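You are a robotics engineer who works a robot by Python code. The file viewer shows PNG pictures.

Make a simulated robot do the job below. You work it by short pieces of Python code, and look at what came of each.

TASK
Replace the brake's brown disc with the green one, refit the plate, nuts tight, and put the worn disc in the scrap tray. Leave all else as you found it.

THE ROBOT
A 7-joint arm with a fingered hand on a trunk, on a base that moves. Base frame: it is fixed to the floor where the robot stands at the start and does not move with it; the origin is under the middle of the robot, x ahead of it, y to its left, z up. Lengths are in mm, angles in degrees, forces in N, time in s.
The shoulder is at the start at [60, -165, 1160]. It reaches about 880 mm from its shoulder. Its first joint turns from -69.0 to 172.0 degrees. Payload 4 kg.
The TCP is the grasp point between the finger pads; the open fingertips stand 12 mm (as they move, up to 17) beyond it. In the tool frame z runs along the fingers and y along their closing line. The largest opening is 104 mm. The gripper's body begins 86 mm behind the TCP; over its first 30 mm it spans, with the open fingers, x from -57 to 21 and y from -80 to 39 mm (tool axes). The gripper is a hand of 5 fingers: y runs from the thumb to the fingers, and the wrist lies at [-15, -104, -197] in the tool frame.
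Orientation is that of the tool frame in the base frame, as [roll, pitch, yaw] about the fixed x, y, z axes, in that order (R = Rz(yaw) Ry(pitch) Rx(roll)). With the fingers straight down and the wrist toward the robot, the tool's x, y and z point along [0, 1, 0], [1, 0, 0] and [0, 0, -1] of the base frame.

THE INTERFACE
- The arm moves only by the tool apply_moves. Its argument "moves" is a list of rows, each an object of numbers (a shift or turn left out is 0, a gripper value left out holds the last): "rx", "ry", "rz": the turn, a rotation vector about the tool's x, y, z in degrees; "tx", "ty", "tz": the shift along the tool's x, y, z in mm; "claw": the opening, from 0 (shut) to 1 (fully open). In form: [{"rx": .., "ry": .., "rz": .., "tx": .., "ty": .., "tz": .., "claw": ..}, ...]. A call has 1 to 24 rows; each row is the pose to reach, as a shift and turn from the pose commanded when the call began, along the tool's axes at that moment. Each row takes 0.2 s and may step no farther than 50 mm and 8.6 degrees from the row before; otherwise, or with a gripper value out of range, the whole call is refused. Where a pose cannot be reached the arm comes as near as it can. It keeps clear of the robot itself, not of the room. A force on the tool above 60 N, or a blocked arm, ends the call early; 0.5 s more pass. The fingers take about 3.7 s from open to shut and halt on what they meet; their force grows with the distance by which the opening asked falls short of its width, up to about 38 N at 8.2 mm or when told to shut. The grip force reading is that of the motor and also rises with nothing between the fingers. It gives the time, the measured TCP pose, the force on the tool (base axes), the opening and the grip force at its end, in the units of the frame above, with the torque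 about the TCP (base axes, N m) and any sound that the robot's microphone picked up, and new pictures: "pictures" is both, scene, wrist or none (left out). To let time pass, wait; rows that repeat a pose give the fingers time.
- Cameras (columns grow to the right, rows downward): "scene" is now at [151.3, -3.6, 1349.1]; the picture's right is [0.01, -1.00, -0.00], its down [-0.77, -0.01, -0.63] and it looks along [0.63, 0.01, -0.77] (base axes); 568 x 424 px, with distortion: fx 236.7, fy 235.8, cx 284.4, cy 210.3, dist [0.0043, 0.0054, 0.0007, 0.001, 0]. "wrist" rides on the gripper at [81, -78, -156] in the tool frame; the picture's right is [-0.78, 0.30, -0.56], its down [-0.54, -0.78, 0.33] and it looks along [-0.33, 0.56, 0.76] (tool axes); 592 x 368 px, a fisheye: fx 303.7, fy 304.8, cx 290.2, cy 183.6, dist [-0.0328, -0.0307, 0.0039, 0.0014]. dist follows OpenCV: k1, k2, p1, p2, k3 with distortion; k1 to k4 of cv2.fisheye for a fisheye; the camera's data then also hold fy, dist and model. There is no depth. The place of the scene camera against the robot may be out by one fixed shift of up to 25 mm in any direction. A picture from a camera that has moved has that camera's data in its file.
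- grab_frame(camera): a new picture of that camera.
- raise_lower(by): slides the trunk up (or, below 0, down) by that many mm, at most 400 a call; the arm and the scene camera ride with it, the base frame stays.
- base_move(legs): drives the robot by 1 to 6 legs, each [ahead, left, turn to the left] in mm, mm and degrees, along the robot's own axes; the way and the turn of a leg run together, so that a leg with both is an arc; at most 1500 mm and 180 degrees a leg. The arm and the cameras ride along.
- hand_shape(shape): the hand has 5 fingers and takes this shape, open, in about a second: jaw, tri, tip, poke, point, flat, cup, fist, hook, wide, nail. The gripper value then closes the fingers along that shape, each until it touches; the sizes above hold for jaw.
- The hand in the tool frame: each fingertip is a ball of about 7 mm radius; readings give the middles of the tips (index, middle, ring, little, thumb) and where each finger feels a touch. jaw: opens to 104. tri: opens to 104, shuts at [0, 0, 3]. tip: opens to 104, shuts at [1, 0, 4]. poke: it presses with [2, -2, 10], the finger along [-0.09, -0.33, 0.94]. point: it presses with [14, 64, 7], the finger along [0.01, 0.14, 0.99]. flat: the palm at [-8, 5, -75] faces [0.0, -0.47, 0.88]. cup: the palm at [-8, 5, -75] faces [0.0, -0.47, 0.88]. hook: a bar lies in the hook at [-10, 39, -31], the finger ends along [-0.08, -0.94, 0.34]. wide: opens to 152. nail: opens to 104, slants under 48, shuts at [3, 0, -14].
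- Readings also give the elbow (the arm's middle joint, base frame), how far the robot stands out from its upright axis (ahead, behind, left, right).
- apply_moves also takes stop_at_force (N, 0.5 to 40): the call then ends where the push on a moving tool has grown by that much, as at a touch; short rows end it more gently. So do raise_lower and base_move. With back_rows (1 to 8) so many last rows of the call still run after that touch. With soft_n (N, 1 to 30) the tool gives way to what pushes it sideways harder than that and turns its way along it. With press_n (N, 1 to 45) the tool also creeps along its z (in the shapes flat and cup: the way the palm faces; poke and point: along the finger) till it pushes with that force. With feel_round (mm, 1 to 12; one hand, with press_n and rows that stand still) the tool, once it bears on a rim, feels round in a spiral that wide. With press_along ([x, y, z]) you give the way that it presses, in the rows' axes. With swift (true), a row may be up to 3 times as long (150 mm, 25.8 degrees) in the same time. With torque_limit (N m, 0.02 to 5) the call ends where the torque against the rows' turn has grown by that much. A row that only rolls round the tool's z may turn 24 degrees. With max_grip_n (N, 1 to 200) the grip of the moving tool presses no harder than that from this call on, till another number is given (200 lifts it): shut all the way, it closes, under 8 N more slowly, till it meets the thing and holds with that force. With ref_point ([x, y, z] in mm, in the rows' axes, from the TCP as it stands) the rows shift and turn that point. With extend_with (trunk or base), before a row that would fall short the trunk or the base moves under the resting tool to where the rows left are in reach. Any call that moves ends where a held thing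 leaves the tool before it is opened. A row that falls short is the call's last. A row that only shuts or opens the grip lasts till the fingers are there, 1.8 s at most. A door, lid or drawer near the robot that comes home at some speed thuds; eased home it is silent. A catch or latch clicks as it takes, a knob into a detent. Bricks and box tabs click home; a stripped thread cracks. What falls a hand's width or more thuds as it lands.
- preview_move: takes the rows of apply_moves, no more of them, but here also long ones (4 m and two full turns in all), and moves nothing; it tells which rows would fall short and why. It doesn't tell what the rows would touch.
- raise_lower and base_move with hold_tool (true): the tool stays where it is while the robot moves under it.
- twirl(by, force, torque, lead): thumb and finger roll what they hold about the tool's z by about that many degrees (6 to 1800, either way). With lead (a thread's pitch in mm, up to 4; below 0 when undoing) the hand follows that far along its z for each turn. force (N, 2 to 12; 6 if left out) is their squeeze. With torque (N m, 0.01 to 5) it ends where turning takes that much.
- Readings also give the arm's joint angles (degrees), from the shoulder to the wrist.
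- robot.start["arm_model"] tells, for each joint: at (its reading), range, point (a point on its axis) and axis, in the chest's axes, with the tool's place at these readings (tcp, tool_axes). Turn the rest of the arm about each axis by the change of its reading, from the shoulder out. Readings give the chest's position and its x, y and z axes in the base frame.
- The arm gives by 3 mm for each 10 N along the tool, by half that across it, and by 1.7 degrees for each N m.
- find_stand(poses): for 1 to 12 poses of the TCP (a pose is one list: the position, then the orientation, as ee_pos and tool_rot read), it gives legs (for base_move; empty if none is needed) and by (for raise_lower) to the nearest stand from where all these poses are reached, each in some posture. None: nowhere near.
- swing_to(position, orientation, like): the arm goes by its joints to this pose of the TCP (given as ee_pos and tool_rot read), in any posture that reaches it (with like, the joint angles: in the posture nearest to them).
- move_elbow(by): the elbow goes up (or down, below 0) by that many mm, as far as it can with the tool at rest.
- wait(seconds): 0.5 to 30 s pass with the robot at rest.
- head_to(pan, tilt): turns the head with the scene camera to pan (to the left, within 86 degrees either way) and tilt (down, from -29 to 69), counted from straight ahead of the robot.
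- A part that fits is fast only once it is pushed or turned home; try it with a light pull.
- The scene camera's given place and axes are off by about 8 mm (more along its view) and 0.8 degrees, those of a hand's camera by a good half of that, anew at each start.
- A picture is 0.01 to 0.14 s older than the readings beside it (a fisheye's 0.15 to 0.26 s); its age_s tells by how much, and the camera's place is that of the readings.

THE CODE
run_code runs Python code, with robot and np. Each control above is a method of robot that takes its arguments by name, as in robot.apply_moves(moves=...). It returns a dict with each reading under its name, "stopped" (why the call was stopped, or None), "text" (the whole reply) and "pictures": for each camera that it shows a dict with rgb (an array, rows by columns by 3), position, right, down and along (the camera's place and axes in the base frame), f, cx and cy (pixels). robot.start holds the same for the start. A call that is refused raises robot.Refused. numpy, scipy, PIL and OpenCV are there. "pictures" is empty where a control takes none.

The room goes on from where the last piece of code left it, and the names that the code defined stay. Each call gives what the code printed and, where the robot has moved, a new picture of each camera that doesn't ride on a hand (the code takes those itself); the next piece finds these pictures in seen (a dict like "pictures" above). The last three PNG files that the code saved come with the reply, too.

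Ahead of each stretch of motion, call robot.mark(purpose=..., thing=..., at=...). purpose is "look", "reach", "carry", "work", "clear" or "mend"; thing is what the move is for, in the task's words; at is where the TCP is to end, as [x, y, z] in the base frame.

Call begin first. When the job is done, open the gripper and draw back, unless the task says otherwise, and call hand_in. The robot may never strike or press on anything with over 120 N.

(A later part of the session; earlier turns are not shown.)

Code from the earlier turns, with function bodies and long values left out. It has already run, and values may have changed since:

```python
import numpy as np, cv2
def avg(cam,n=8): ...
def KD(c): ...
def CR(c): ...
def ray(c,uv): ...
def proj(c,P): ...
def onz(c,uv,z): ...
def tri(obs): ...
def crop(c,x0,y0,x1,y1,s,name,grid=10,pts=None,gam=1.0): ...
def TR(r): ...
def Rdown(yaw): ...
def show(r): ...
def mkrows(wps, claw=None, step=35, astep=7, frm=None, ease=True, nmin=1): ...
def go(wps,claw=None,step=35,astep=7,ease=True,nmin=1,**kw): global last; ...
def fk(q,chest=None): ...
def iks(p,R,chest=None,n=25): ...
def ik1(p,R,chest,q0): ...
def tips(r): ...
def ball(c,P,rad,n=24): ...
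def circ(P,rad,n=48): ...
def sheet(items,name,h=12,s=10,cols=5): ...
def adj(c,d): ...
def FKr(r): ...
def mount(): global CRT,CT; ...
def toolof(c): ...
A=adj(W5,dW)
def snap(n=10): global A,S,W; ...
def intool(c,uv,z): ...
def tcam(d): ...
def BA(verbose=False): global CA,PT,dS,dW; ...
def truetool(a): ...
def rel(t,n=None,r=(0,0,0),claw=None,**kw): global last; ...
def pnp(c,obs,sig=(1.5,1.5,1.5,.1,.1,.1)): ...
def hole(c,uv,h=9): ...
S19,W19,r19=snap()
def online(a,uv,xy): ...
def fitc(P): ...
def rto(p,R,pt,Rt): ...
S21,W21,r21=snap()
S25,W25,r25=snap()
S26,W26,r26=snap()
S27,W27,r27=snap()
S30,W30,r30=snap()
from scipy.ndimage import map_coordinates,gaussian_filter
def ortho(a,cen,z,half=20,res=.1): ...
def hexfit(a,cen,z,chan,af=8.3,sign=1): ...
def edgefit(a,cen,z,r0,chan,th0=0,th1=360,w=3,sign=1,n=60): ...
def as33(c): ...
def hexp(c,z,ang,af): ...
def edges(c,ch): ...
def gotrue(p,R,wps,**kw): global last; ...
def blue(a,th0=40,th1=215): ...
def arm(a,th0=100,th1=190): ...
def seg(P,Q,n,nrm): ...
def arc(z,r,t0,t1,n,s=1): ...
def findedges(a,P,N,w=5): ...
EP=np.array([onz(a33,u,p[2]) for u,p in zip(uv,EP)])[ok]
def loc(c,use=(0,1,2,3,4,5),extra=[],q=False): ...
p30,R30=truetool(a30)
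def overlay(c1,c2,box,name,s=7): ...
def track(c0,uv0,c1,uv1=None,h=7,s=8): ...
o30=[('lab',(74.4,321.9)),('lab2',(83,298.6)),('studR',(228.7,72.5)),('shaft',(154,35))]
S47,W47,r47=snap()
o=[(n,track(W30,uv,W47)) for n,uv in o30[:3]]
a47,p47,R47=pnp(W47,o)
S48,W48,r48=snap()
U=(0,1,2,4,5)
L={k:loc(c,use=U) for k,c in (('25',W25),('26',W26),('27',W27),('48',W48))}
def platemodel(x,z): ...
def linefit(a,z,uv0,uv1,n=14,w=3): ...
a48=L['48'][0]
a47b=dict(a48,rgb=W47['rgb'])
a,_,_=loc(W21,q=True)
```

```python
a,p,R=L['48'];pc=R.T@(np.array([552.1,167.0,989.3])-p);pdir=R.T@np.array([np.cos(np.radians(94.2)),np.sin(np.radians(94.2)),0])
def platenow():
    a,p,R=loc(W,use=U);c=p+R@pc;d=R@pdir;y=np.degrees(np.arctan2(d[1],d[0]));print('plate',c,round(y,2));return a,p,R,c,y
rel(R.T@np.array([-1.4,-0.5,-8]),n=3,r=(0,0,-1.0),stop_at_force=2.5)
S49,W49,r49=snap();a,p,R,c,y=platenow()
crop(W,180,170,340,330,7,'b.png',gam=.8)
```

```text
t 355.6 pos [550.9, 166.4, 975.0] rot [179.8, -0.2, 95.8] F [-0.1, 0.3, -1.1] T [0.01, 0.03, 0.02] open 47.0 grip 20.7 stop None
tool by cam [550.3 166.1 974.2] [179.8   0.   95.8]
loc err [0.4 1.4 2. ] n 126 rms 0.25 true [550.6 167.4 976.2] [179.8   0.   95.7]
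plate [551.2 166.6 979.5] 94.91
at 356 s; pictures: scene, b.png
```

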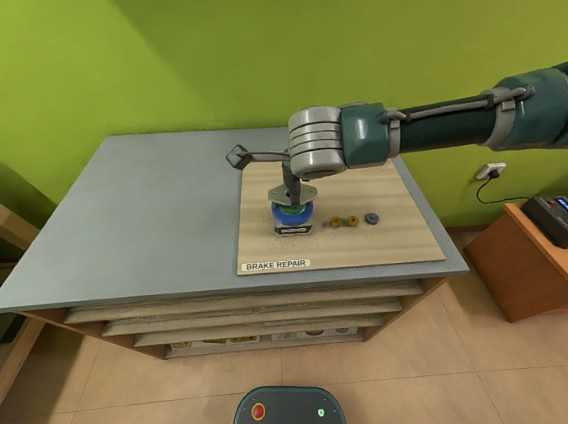

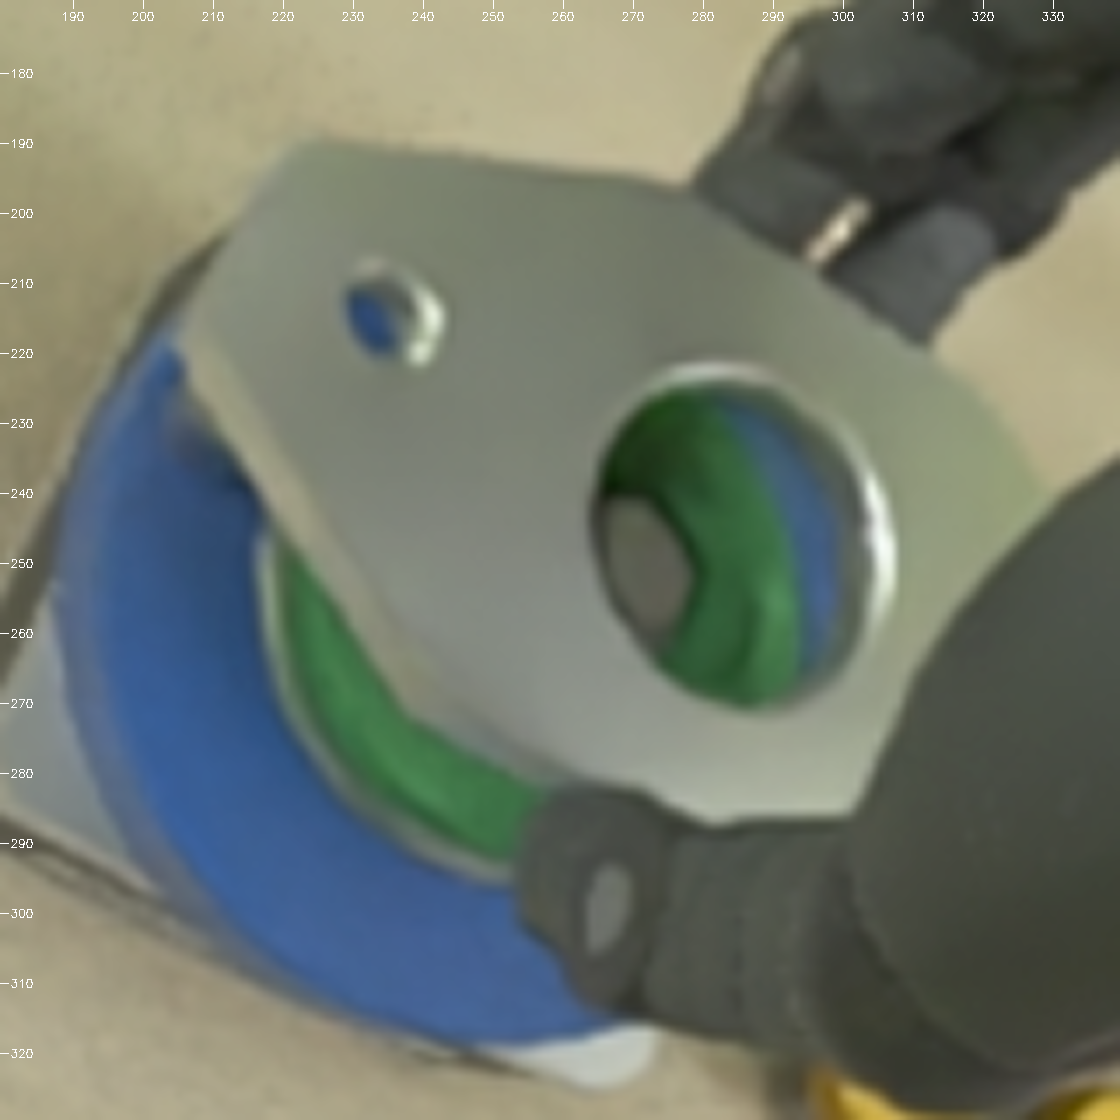

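```python
last=robot.apply_moves(moves=[dict(tz=z,ty=-0.4,rz=-0.2) for z in (1,2,3,4,5.5,7,9,11,12.5,14,16,18,20,22,23.5,25,26.5,28)],stop_at_force=3);print(last['text'])
S50,W50,r50=snap();a,p,R,c,y=platenow()
crop(W,180,170,340,330,7,'b.png',gam=.8)
crop(S,255,160,345,250,10,'c.png',gam=.8)
```

```text
time_s: 358.3
ee_pos: [549.0, 166.8, 964.2]
tool_rot: [179.9, -0.1, 96.3]
contact_force: [1.0, 0.3, -1.3]
wrist_torque: [-0.02, -0.03, -0.01]
opening: 47.0
grasp_force: 19.9
shape: tri
fingertips: [[8.3, 33.3, 4.4], [-9.3, 33.7, 4.4], [-24.8, -3.5, -66.0], [-37.0, -5.9, -71.1], [0.3, -31.9, 3.5]]
touch: [[8.3, 30.4, 3.5], [-8.5, 28.5, 4.1], -, -, [0.3, -27.0, 2.7]]
joint angles: [107.1, 32.8, -109.1, 120.7, 58.8, -70.6, 90.1]
elbow: [391.4, -164.2, 1242.0]
joints allow a turn about the tool's z of: [130.0, -230.0]
trunk travel left (down, up): [-657.0, 253.0]
robot x, y, heading: [49.1, 172.5, -0.3]
stands out: [568.0, 240.0, 240.0, 407.0]
chest position: [53.1, 168.3, 1162.4]
chest axes: [[1.0, -0.0023, -0.0029], [0.0023, 1.0, 0.0018], [0.0029, -0.0018, 1.0]]
head pan, tilt: [0.8, 50.5]
stopped in row 11: the force on the tool changed by as much as was asked; the commanded pose now lies on the row's line, as far along as the tool got
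tool by cam [550.1 166.8 962.5] [179.9  -0.1  96.2]
loc err [-0.5 -0.1 -0.7] n 126 rms 0.29 true [549.4 166.7 961.7] [179.9  -0.2  96.2]
plate [550.  165.9 965. ] 95.43
at 358 s; pictures: scene, b.png, c.png
```

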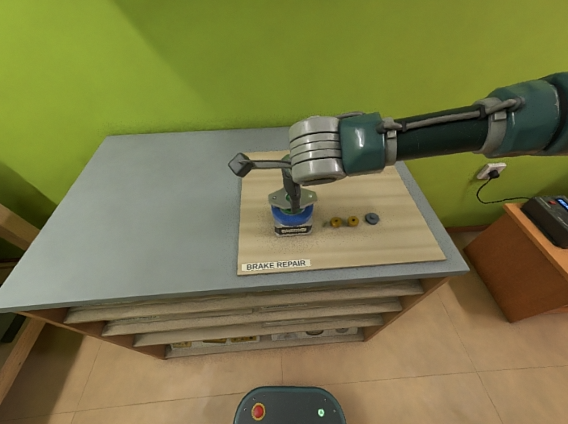

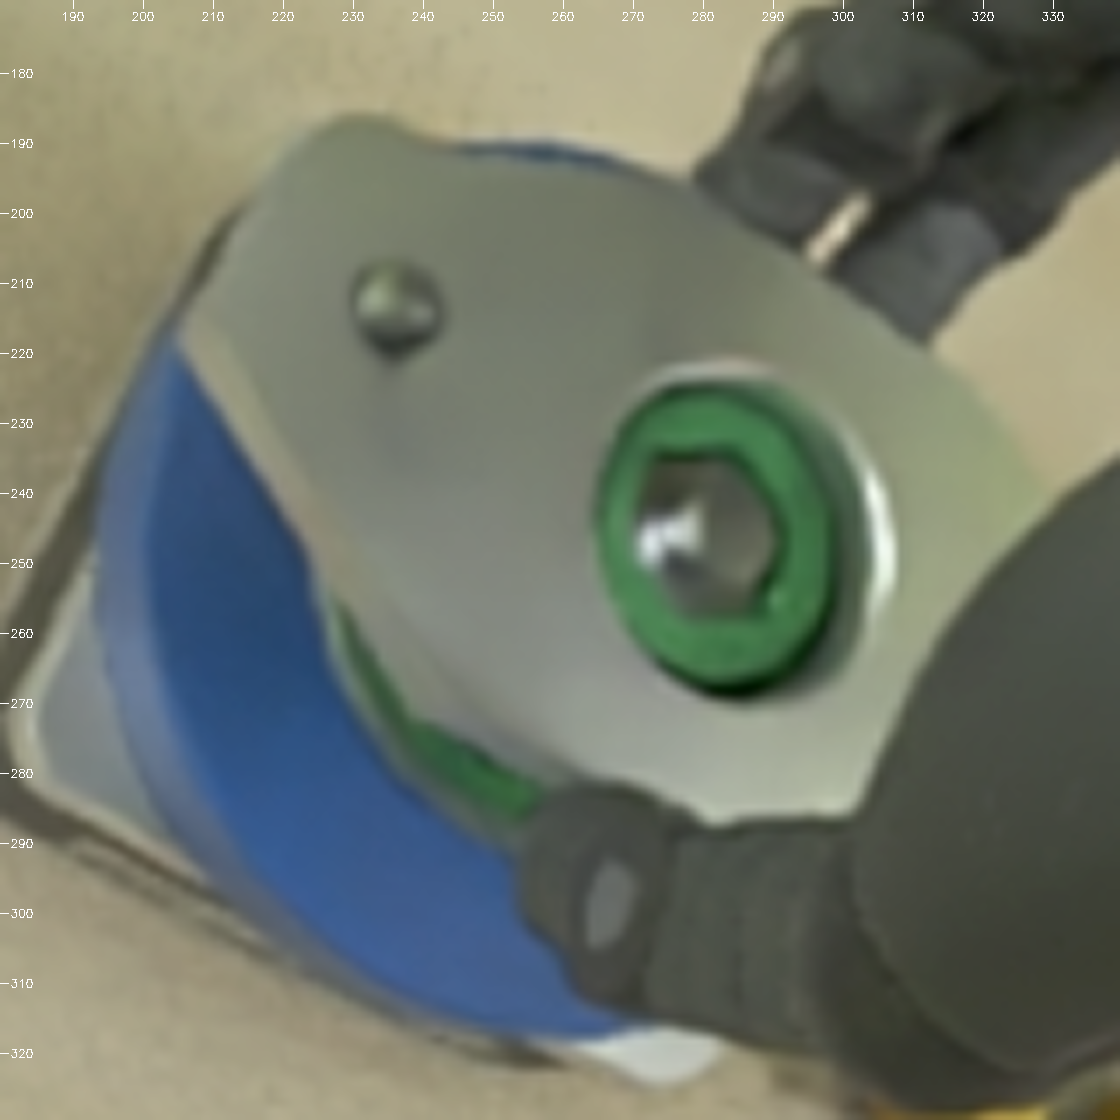

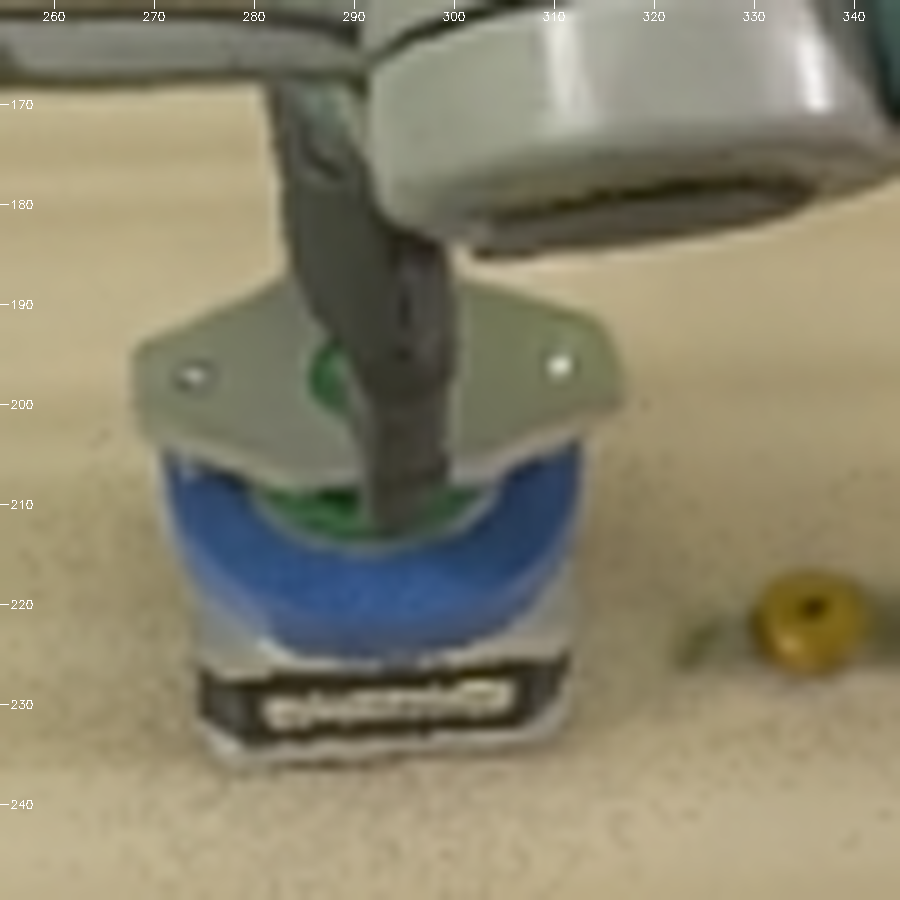

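```python
last=robot.apply_moves(moves=[dict(tz=z,ty=0.7,tx=0.4) for z in (1,2.5,4,6,8,9.5,11,12.5,14,15.5)],stop_at_force=5);print(last['text'])
S51,W51,r51=snap();a,p,R,c,y=platenow()
crop(W,180,170,340,330,7,'b.png',gam=.8,pts=proj(a,platemodel([550.7,166.5,95.1],955.5)))
```

```text
time_s: 360.8
ee_pos: [551.1, 166.6, 953.0]
tool_rot: [179.8, -0.1, 96.3]
contact_force: [0.3, 1.0, 0.9]
wrist_torque: [-0.04, 0.0, 0.01]
opening: 47.0
grasp_force: 19.3
shape: tri
fingertips: [[8.3, 33.3, 4.4], [-9.3, 33.7, 4.4], [-24.8, -3.5, -66.0], [-37.0, -5.9, -71.1], [-1.1, -32.2, 3.1]]
touch: [[7.8, 29.3, 4.2], [-8.4, 28.0, 4.3], -, -, [-1.5, -27.4, 2.7]]
joint angles: [105.7, 32.5, -109.5, 120.4, 57.1, -70.4, 90.7]
elbow: [399.2, -160.3, 1236.9]
joints allow a turn about the tool's z of: [100.0, -230.0]
trunk travel left (down, up): [-658.0, 252.0]
robot x, y, heading: [49.1, 172.5, -0.3]
stands out: [569.0, 240.0, 240.0, 406.0]
chest position: [52.8, 168.1, 1162.3]
chest axes: [[1.0, -0.0022, -0.0026], [0.0023, 1.0, 0.0019], [0.0026, -0.0019, 1.0]]
head pan, tilt: [0.8, 50.5]
stopped in row 10: the force on the tool changed by as much as was asked; the commanded pose now lies on the row's line, as far along as the tool got
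tool by cam [550.4 167.9 952.9] [179.8  -0.1  96.2]
loc err [ 0.3 -0.9 -0.9] n 123 rms 0.32 true [550.5 167.2 951.8] [179.9  -0.2  96.2]
plate [551.  166.4 955.1] 95.45
at 361 s; pictures: scene, b.png
```

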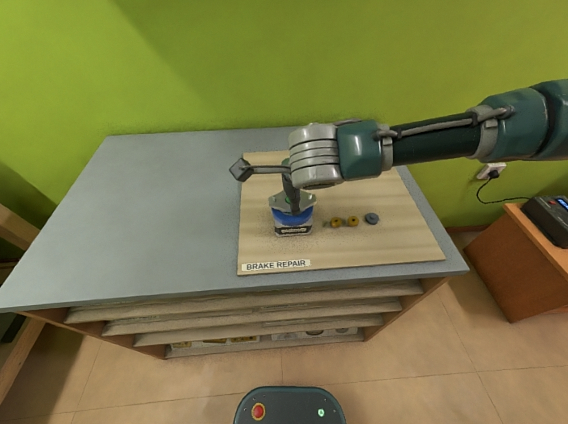

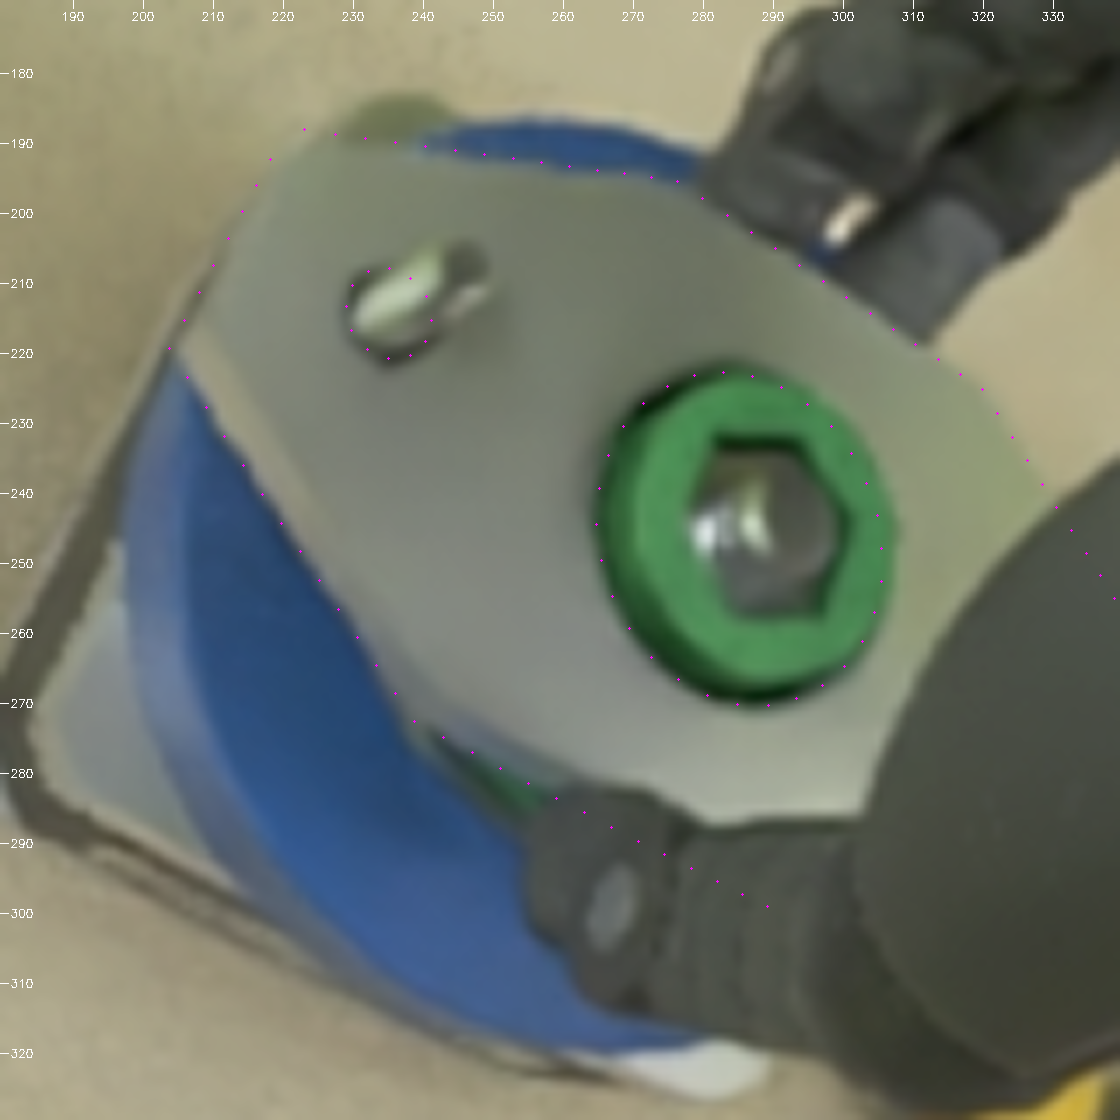

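```python
robot.mark(purpose='clear',thing='plate',at=[551,167,995])
last=robot.apply_moves(moves=[dict(claw=0.7)]);show(last)
robot.mark(purpose='reach',thing='left nut',at=[542.8,61.3,886.5])
go([([551,167,992],None),([548,130,1002],Rdown(95)),([543,68,985],None),([542.5,61,955],None),([542.5,61,912],None)],step=22)
last=robot.hand_shape(shape='tip');show(last)
S52,W52,r52=snap()
crop(W,0,0,400,368,3,'w.png',grid=50,pts=proj(A,[PT[n] for n in ('parkL','parkR')]))
sheet([(n,W,proj(A,PT[n])) for n in ('lab','lab2','studR','studL','shaft','parkL','parkR')],'a.png')
```

```text
t 362.3 pos [551.1, 166.6, 952.5] rot [179.9, -0.1, 96.3] F [0.7, -0.6, 0.3] T [0.01, -0.02, 0.0] open 74.4 grip 0.1 stop None
t 365.2 pos [539.6, 61.4, 911.2] rot [179.9, 0.3, 94.7] F [0.2, -0.2, 0.3] T [-0.04, 0.03, -0.05] open 73.4 grip 0.1 stop None
t 366.1 pos [539.4, 61.3, 911.5] rot [179.8, 0.2, 94.7] F [0.3, 0.2, 0.6] T [-0.01, -0.01, 0.0] open 96.5 grip 0.2 stop None
tool by cam [539.5  60.3 911.4] [179.8   0.2  94.8]
at 366 s; pictures: scene, w.png, a.png
```

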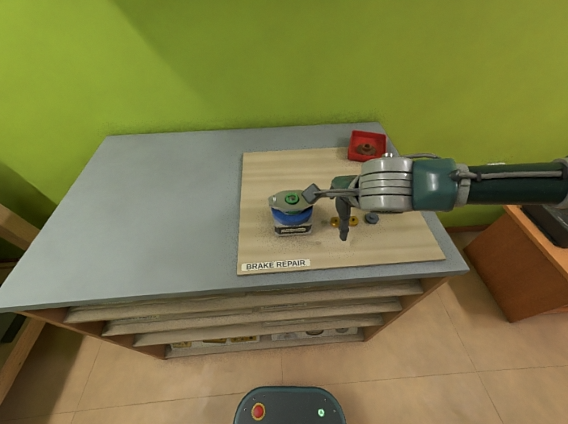

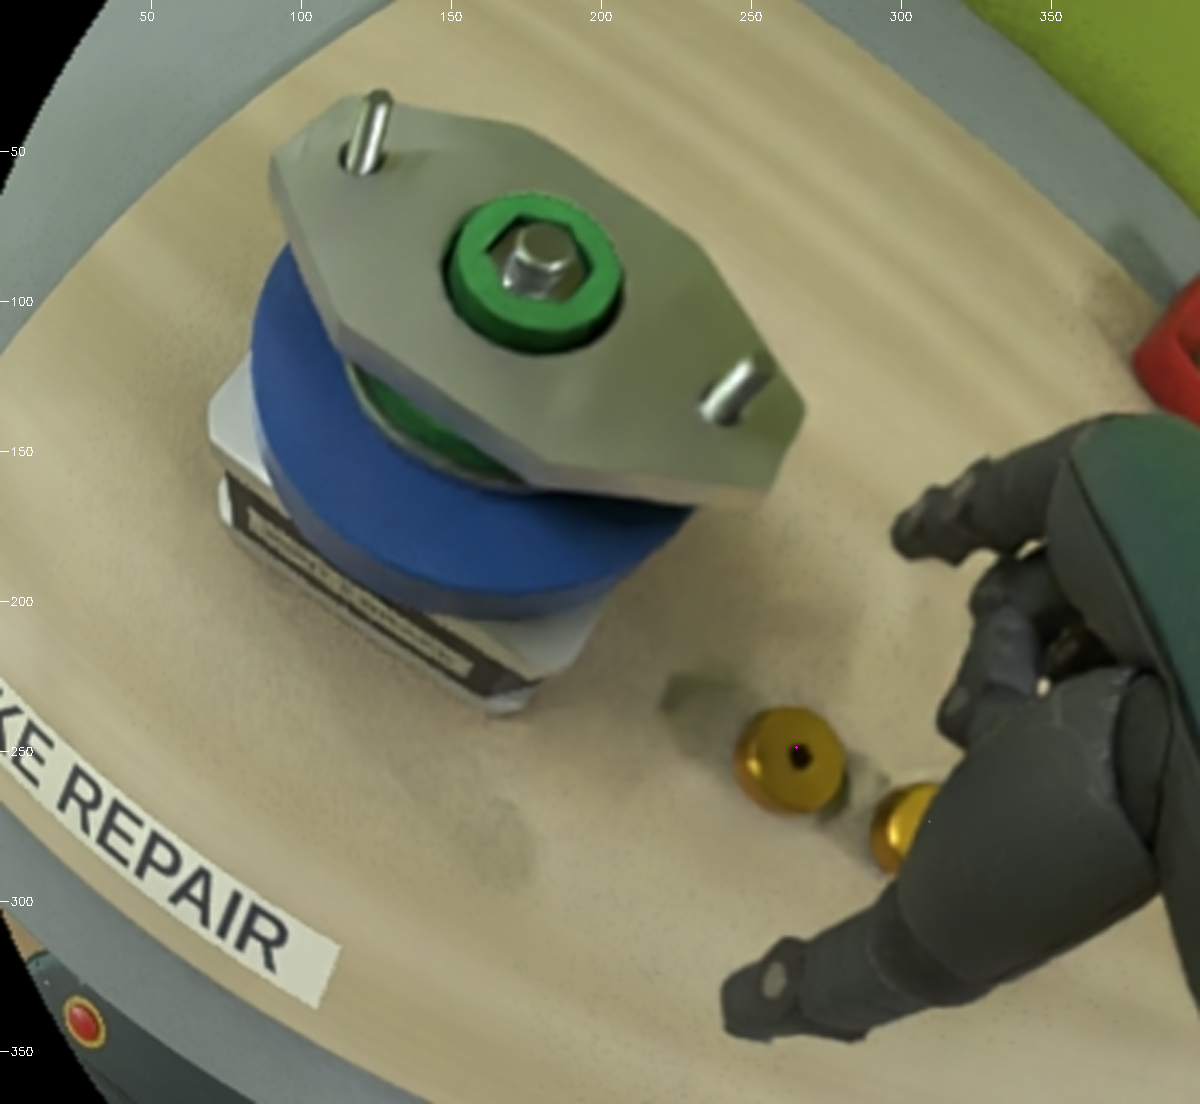

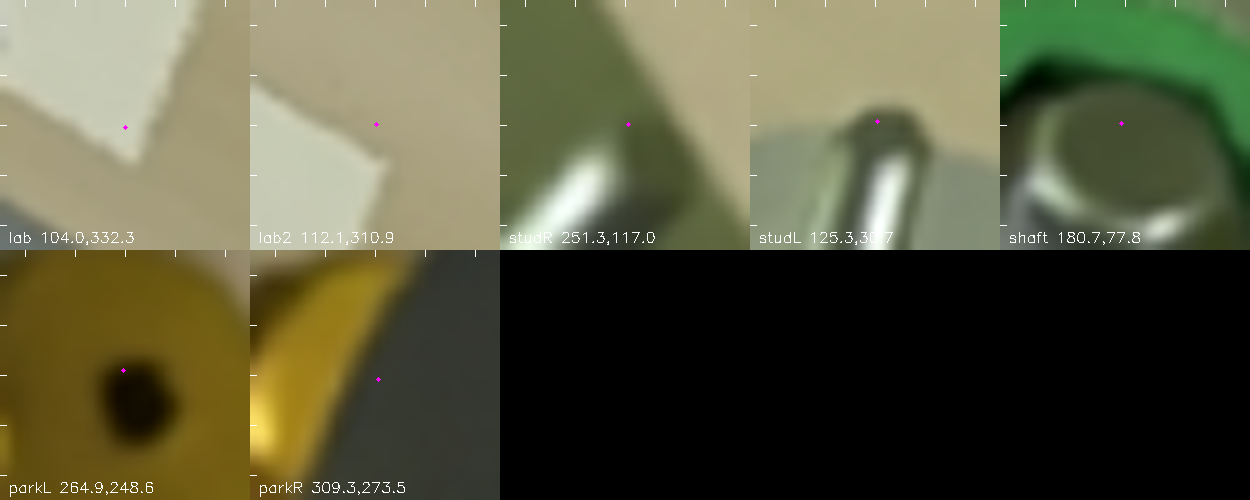

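```python
a52,p,R=pnp(W52,[('lab',(105.2,336.2)),('lab2',(113.3,314.6)),('studR',(253.4,120.6)),('studL',(126.2,32)),('shaft',(181.8,80.5))])
hp=hole(W52,(266,251));nl=onz(a52,hp,889.3);print(nl)
t=R.T@(nl-p)-np.array([0,-0.7,-3]);print(t)
rows=[dict(tx=t[0]*min(1,f*2),ty=t[1]*min(1,f*2),tz=t[2]*f,claw=c) for f,c in zip(np.linspace(.1,1,10),np.linspace(.88,.38,10))]
last=robot.apply_moves(moves=rows,stop_at_force=3);show(last)
S53,W53,r53=snap()
o19=[('lab',(103.0,343.7)),('lab2',(111.5,319.2))]
a19=pnp(W19,o19)[0]
a53,p,R=pnp(W53,[(n,track(W19,uv,W53)) for n,uv in o19]+[(nl,hole(W53,(283,248)))])
print(hole(W53,(283,248)),R.T@(nl-p))
crop(W,200,190,330,310,9,'b.png',gam=.7,pts=[(283.2,248)])
overlay(W19,W53,(60,0,340,360),'a.png',3)
```

```text
pnp err [ 1.5  1.7 -1. ] res [-0.  -0.2 -0.1 -0.   0.3 -0.3 -0.5  0.4  0.3 -0. ] true tool [541.1  62.  910.5]
[541.8  61.8 889.3]
[-0.2  1.2 24.2]
t 369.0 pos [542.3, 61.6, 888.1] rot [179.9, 0.2, 94.7] F [0.1, 0.9, 0.1] T [-0.04, -0.01, 0.0] open 38.3 grip 0.1 stop None
tool by cam [542.2  60.5 888.1] [179.8   0.3  94.8]
pnp err [ 0.3  0.7 -0.3] res [-0.3 -0.2  0.3  0.2] true tool [543.6  62.2 885.3]
pnp err [ 0.2  1.5 -0.6] res [-0.3 -0.2  0.2  0.1  0.   0.1] true tool [542.4  62.1 887.4]
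[283.3 247.4] [-0.2 -0.6 -1.9]
at 369 s; pictures: scene, b.png, a.png
```

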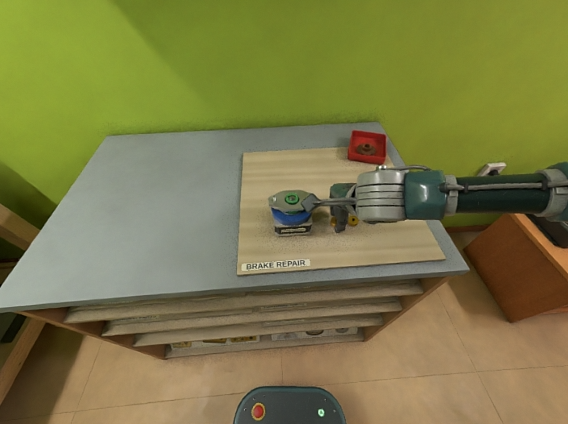

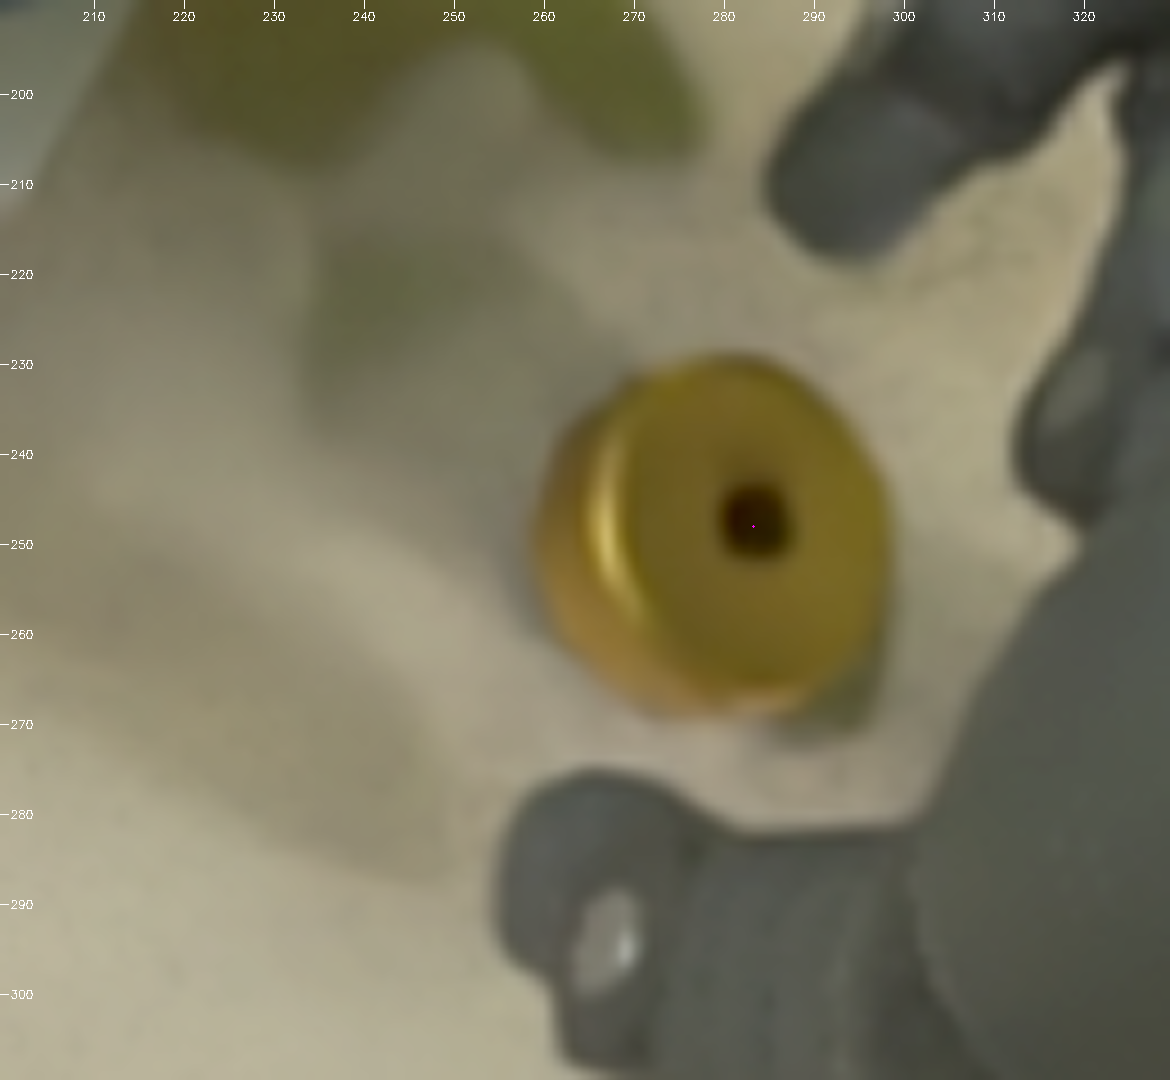

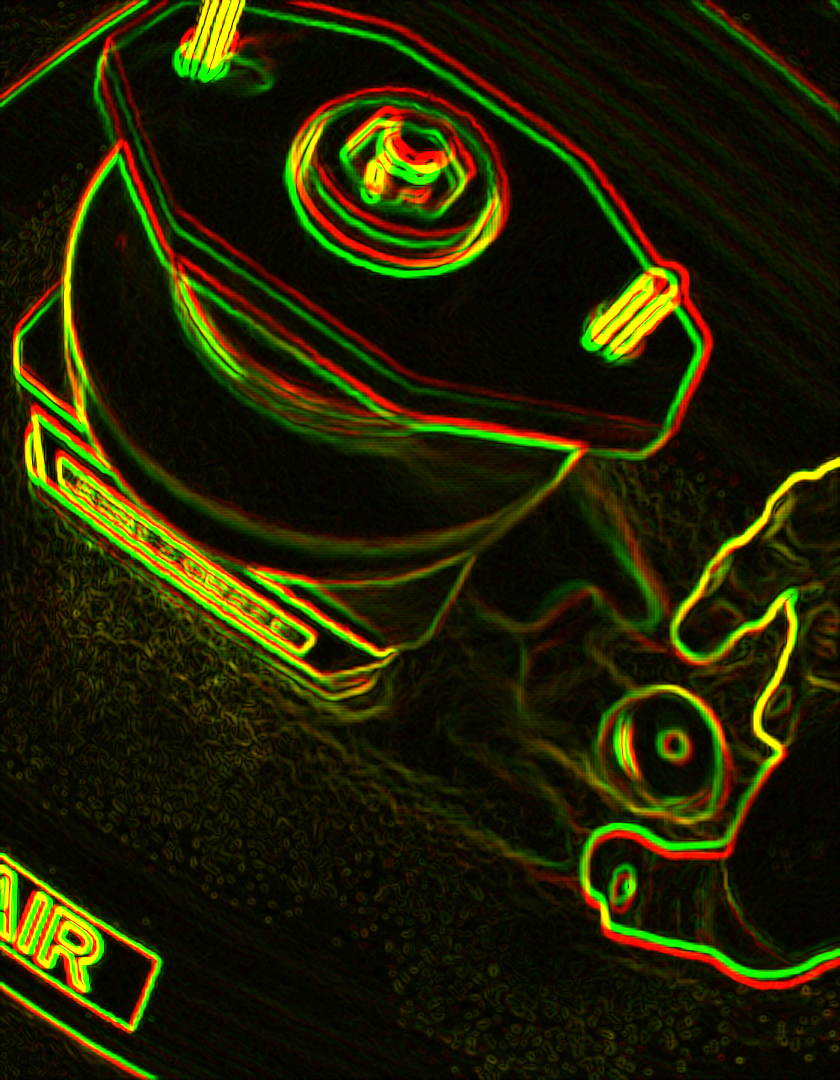

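```python
p53,R53=p,R
last=robot.apply_moves(moves=[dict(claw=0.1)]*2,max_grip_n=8);print(last['text'])
S54,W54,r54=snap()
print(hole(W54,(283,248)))
crop(W,200,190,330,310,9,'b.png',gam=.7,pts=[(283.2,248)])
overlay(W53,W54,(230,200,330,300),'a.png',10)
```

```text
time_s: 370.3
ee_pos: [542.1, 61.3, 886.9]
tool_rot: [179.9, 0.2, 94.7]
contact_force: [-0.3, -0.4, -1.0]
mean force: [-0.22, 0.11, 0.23]
wrist_torque: [0.0, 0.02, 0.01]
opening: 22.7
grasp_force: 8.1
shape: tip
fingertips: [[0.0, 17.8, 4.5], [-8.3, -2.2, -52.8], [-25.0, -6.7, -61.2], [-36.5, -8.2, -67.0], [-0.6, -18.2, 2.3]]
touch: [[1.1, 11.9, 3.6], -, -, -, [-0.3, -12.4, 2.5]]
joint angles: [99.0, 50.5, -115.6, 125.6, 44.1, -63.6, 85.4]
elbow: [340.9, -245.0, 1187.1]
joints allow a turn about the tool's z of: [100.0, -40.0]
trunk travel left (down, up): [-658.0, 252.0]
robot x, y, heading: [49.1, 172.5, -0.3]
stands out: [536.0, 240.0, 240.0, 492.0]
chest position: [52.0, 166.6, 1162.6]
chest axes: [[1.0, -0.0023, -0.0024], [0.0023, 1.0, 0.0026], [0.0024, -0.0027, 1.0]]
head pan, tilt: [0.8, 50.5]
tool by cam [541.2  61.4 887.8] [179.9   0.2  94.8]
[283.5 248. ]
at 370 s; pictures: scene, b.png, a.png
```

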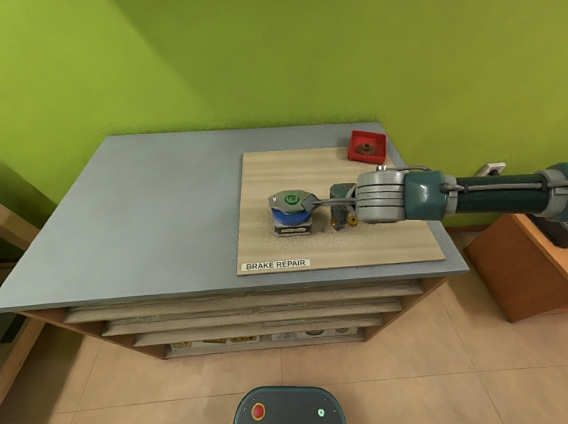

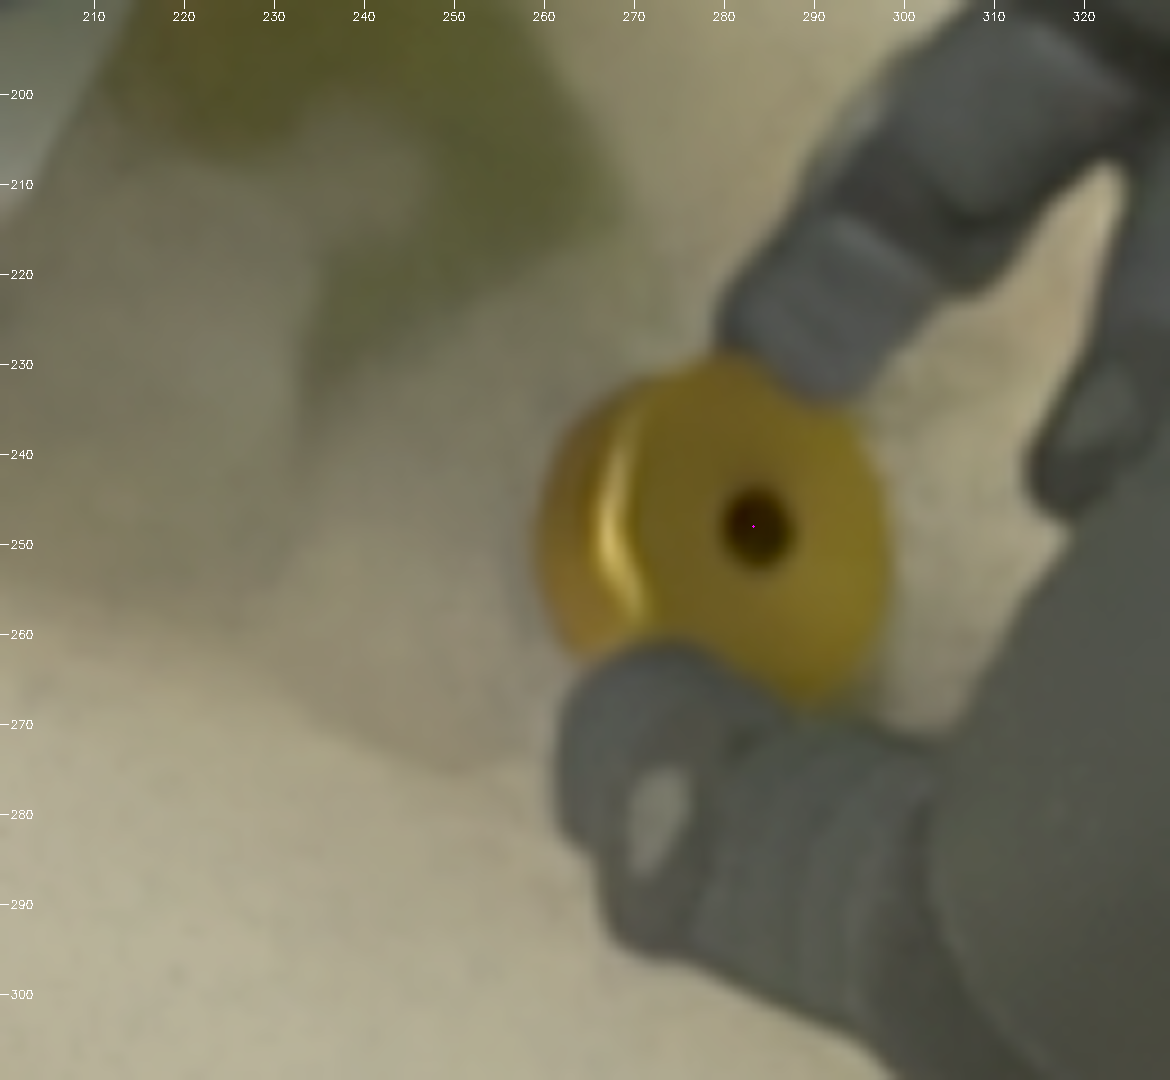

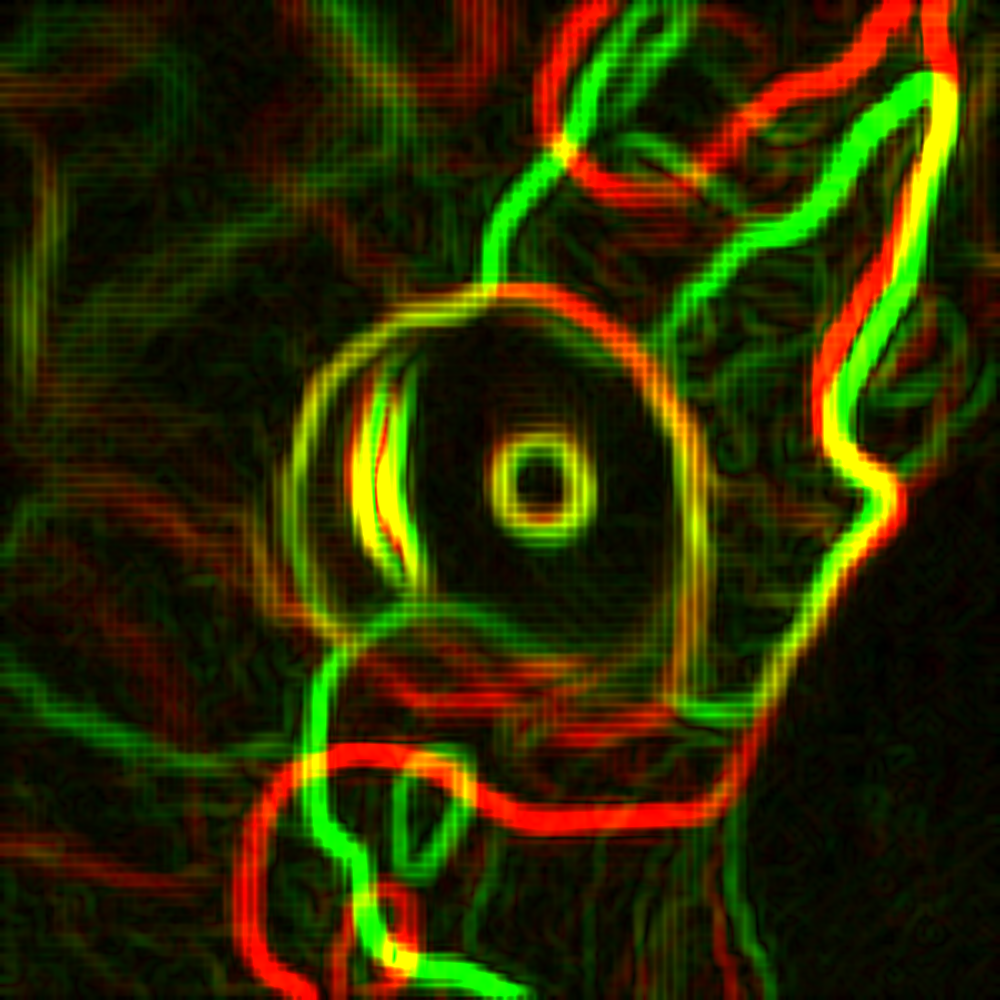

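```python
robot.mark(purpose='carry',thing='left nut',at=[548.3,206,976])
gotrue(p53,R53,[([542.5,62,930],None),([543,70,995],None),([546,140,1012],Rdown(95)),([548.3,206,1009],None),([548.3,206,1004],None)],step=20)
S55,W55,r55=snap()
a,p,R=loc(W,use=(0,1,2,4))
crop(W,0,0,400,368,3,'w.png',grid=50,pts=proj(a,EP))
crop(W,200,190,330,310,9,'b.png',gam=.7,pts=proj(a,[PT['studL'],PT['studL']-[0,0,14]]))
overlay(W54,W55,(230,200,330,300),'a.png',10)
```

```text
t 373.9 pos [548.0, 206.3, 1005.6] rot [179.9, -0.4, 95.4] F [-0.6, -0.2, -0.6] T [0.0, 0.03, -0.02] open 22.8 grip 8.2 stop None
tool by cam [ 549.4  205.3 1004.6] [179.9  -0.3  95.4]
loc err [ 0.  -0.9 -1.6] n 98 rms 0.23 true [ 549.3  204.3 1003. ] [179.9  -0.3  95.3]
at 374 s; pictures: scene, w.png, b.png, a.png
```

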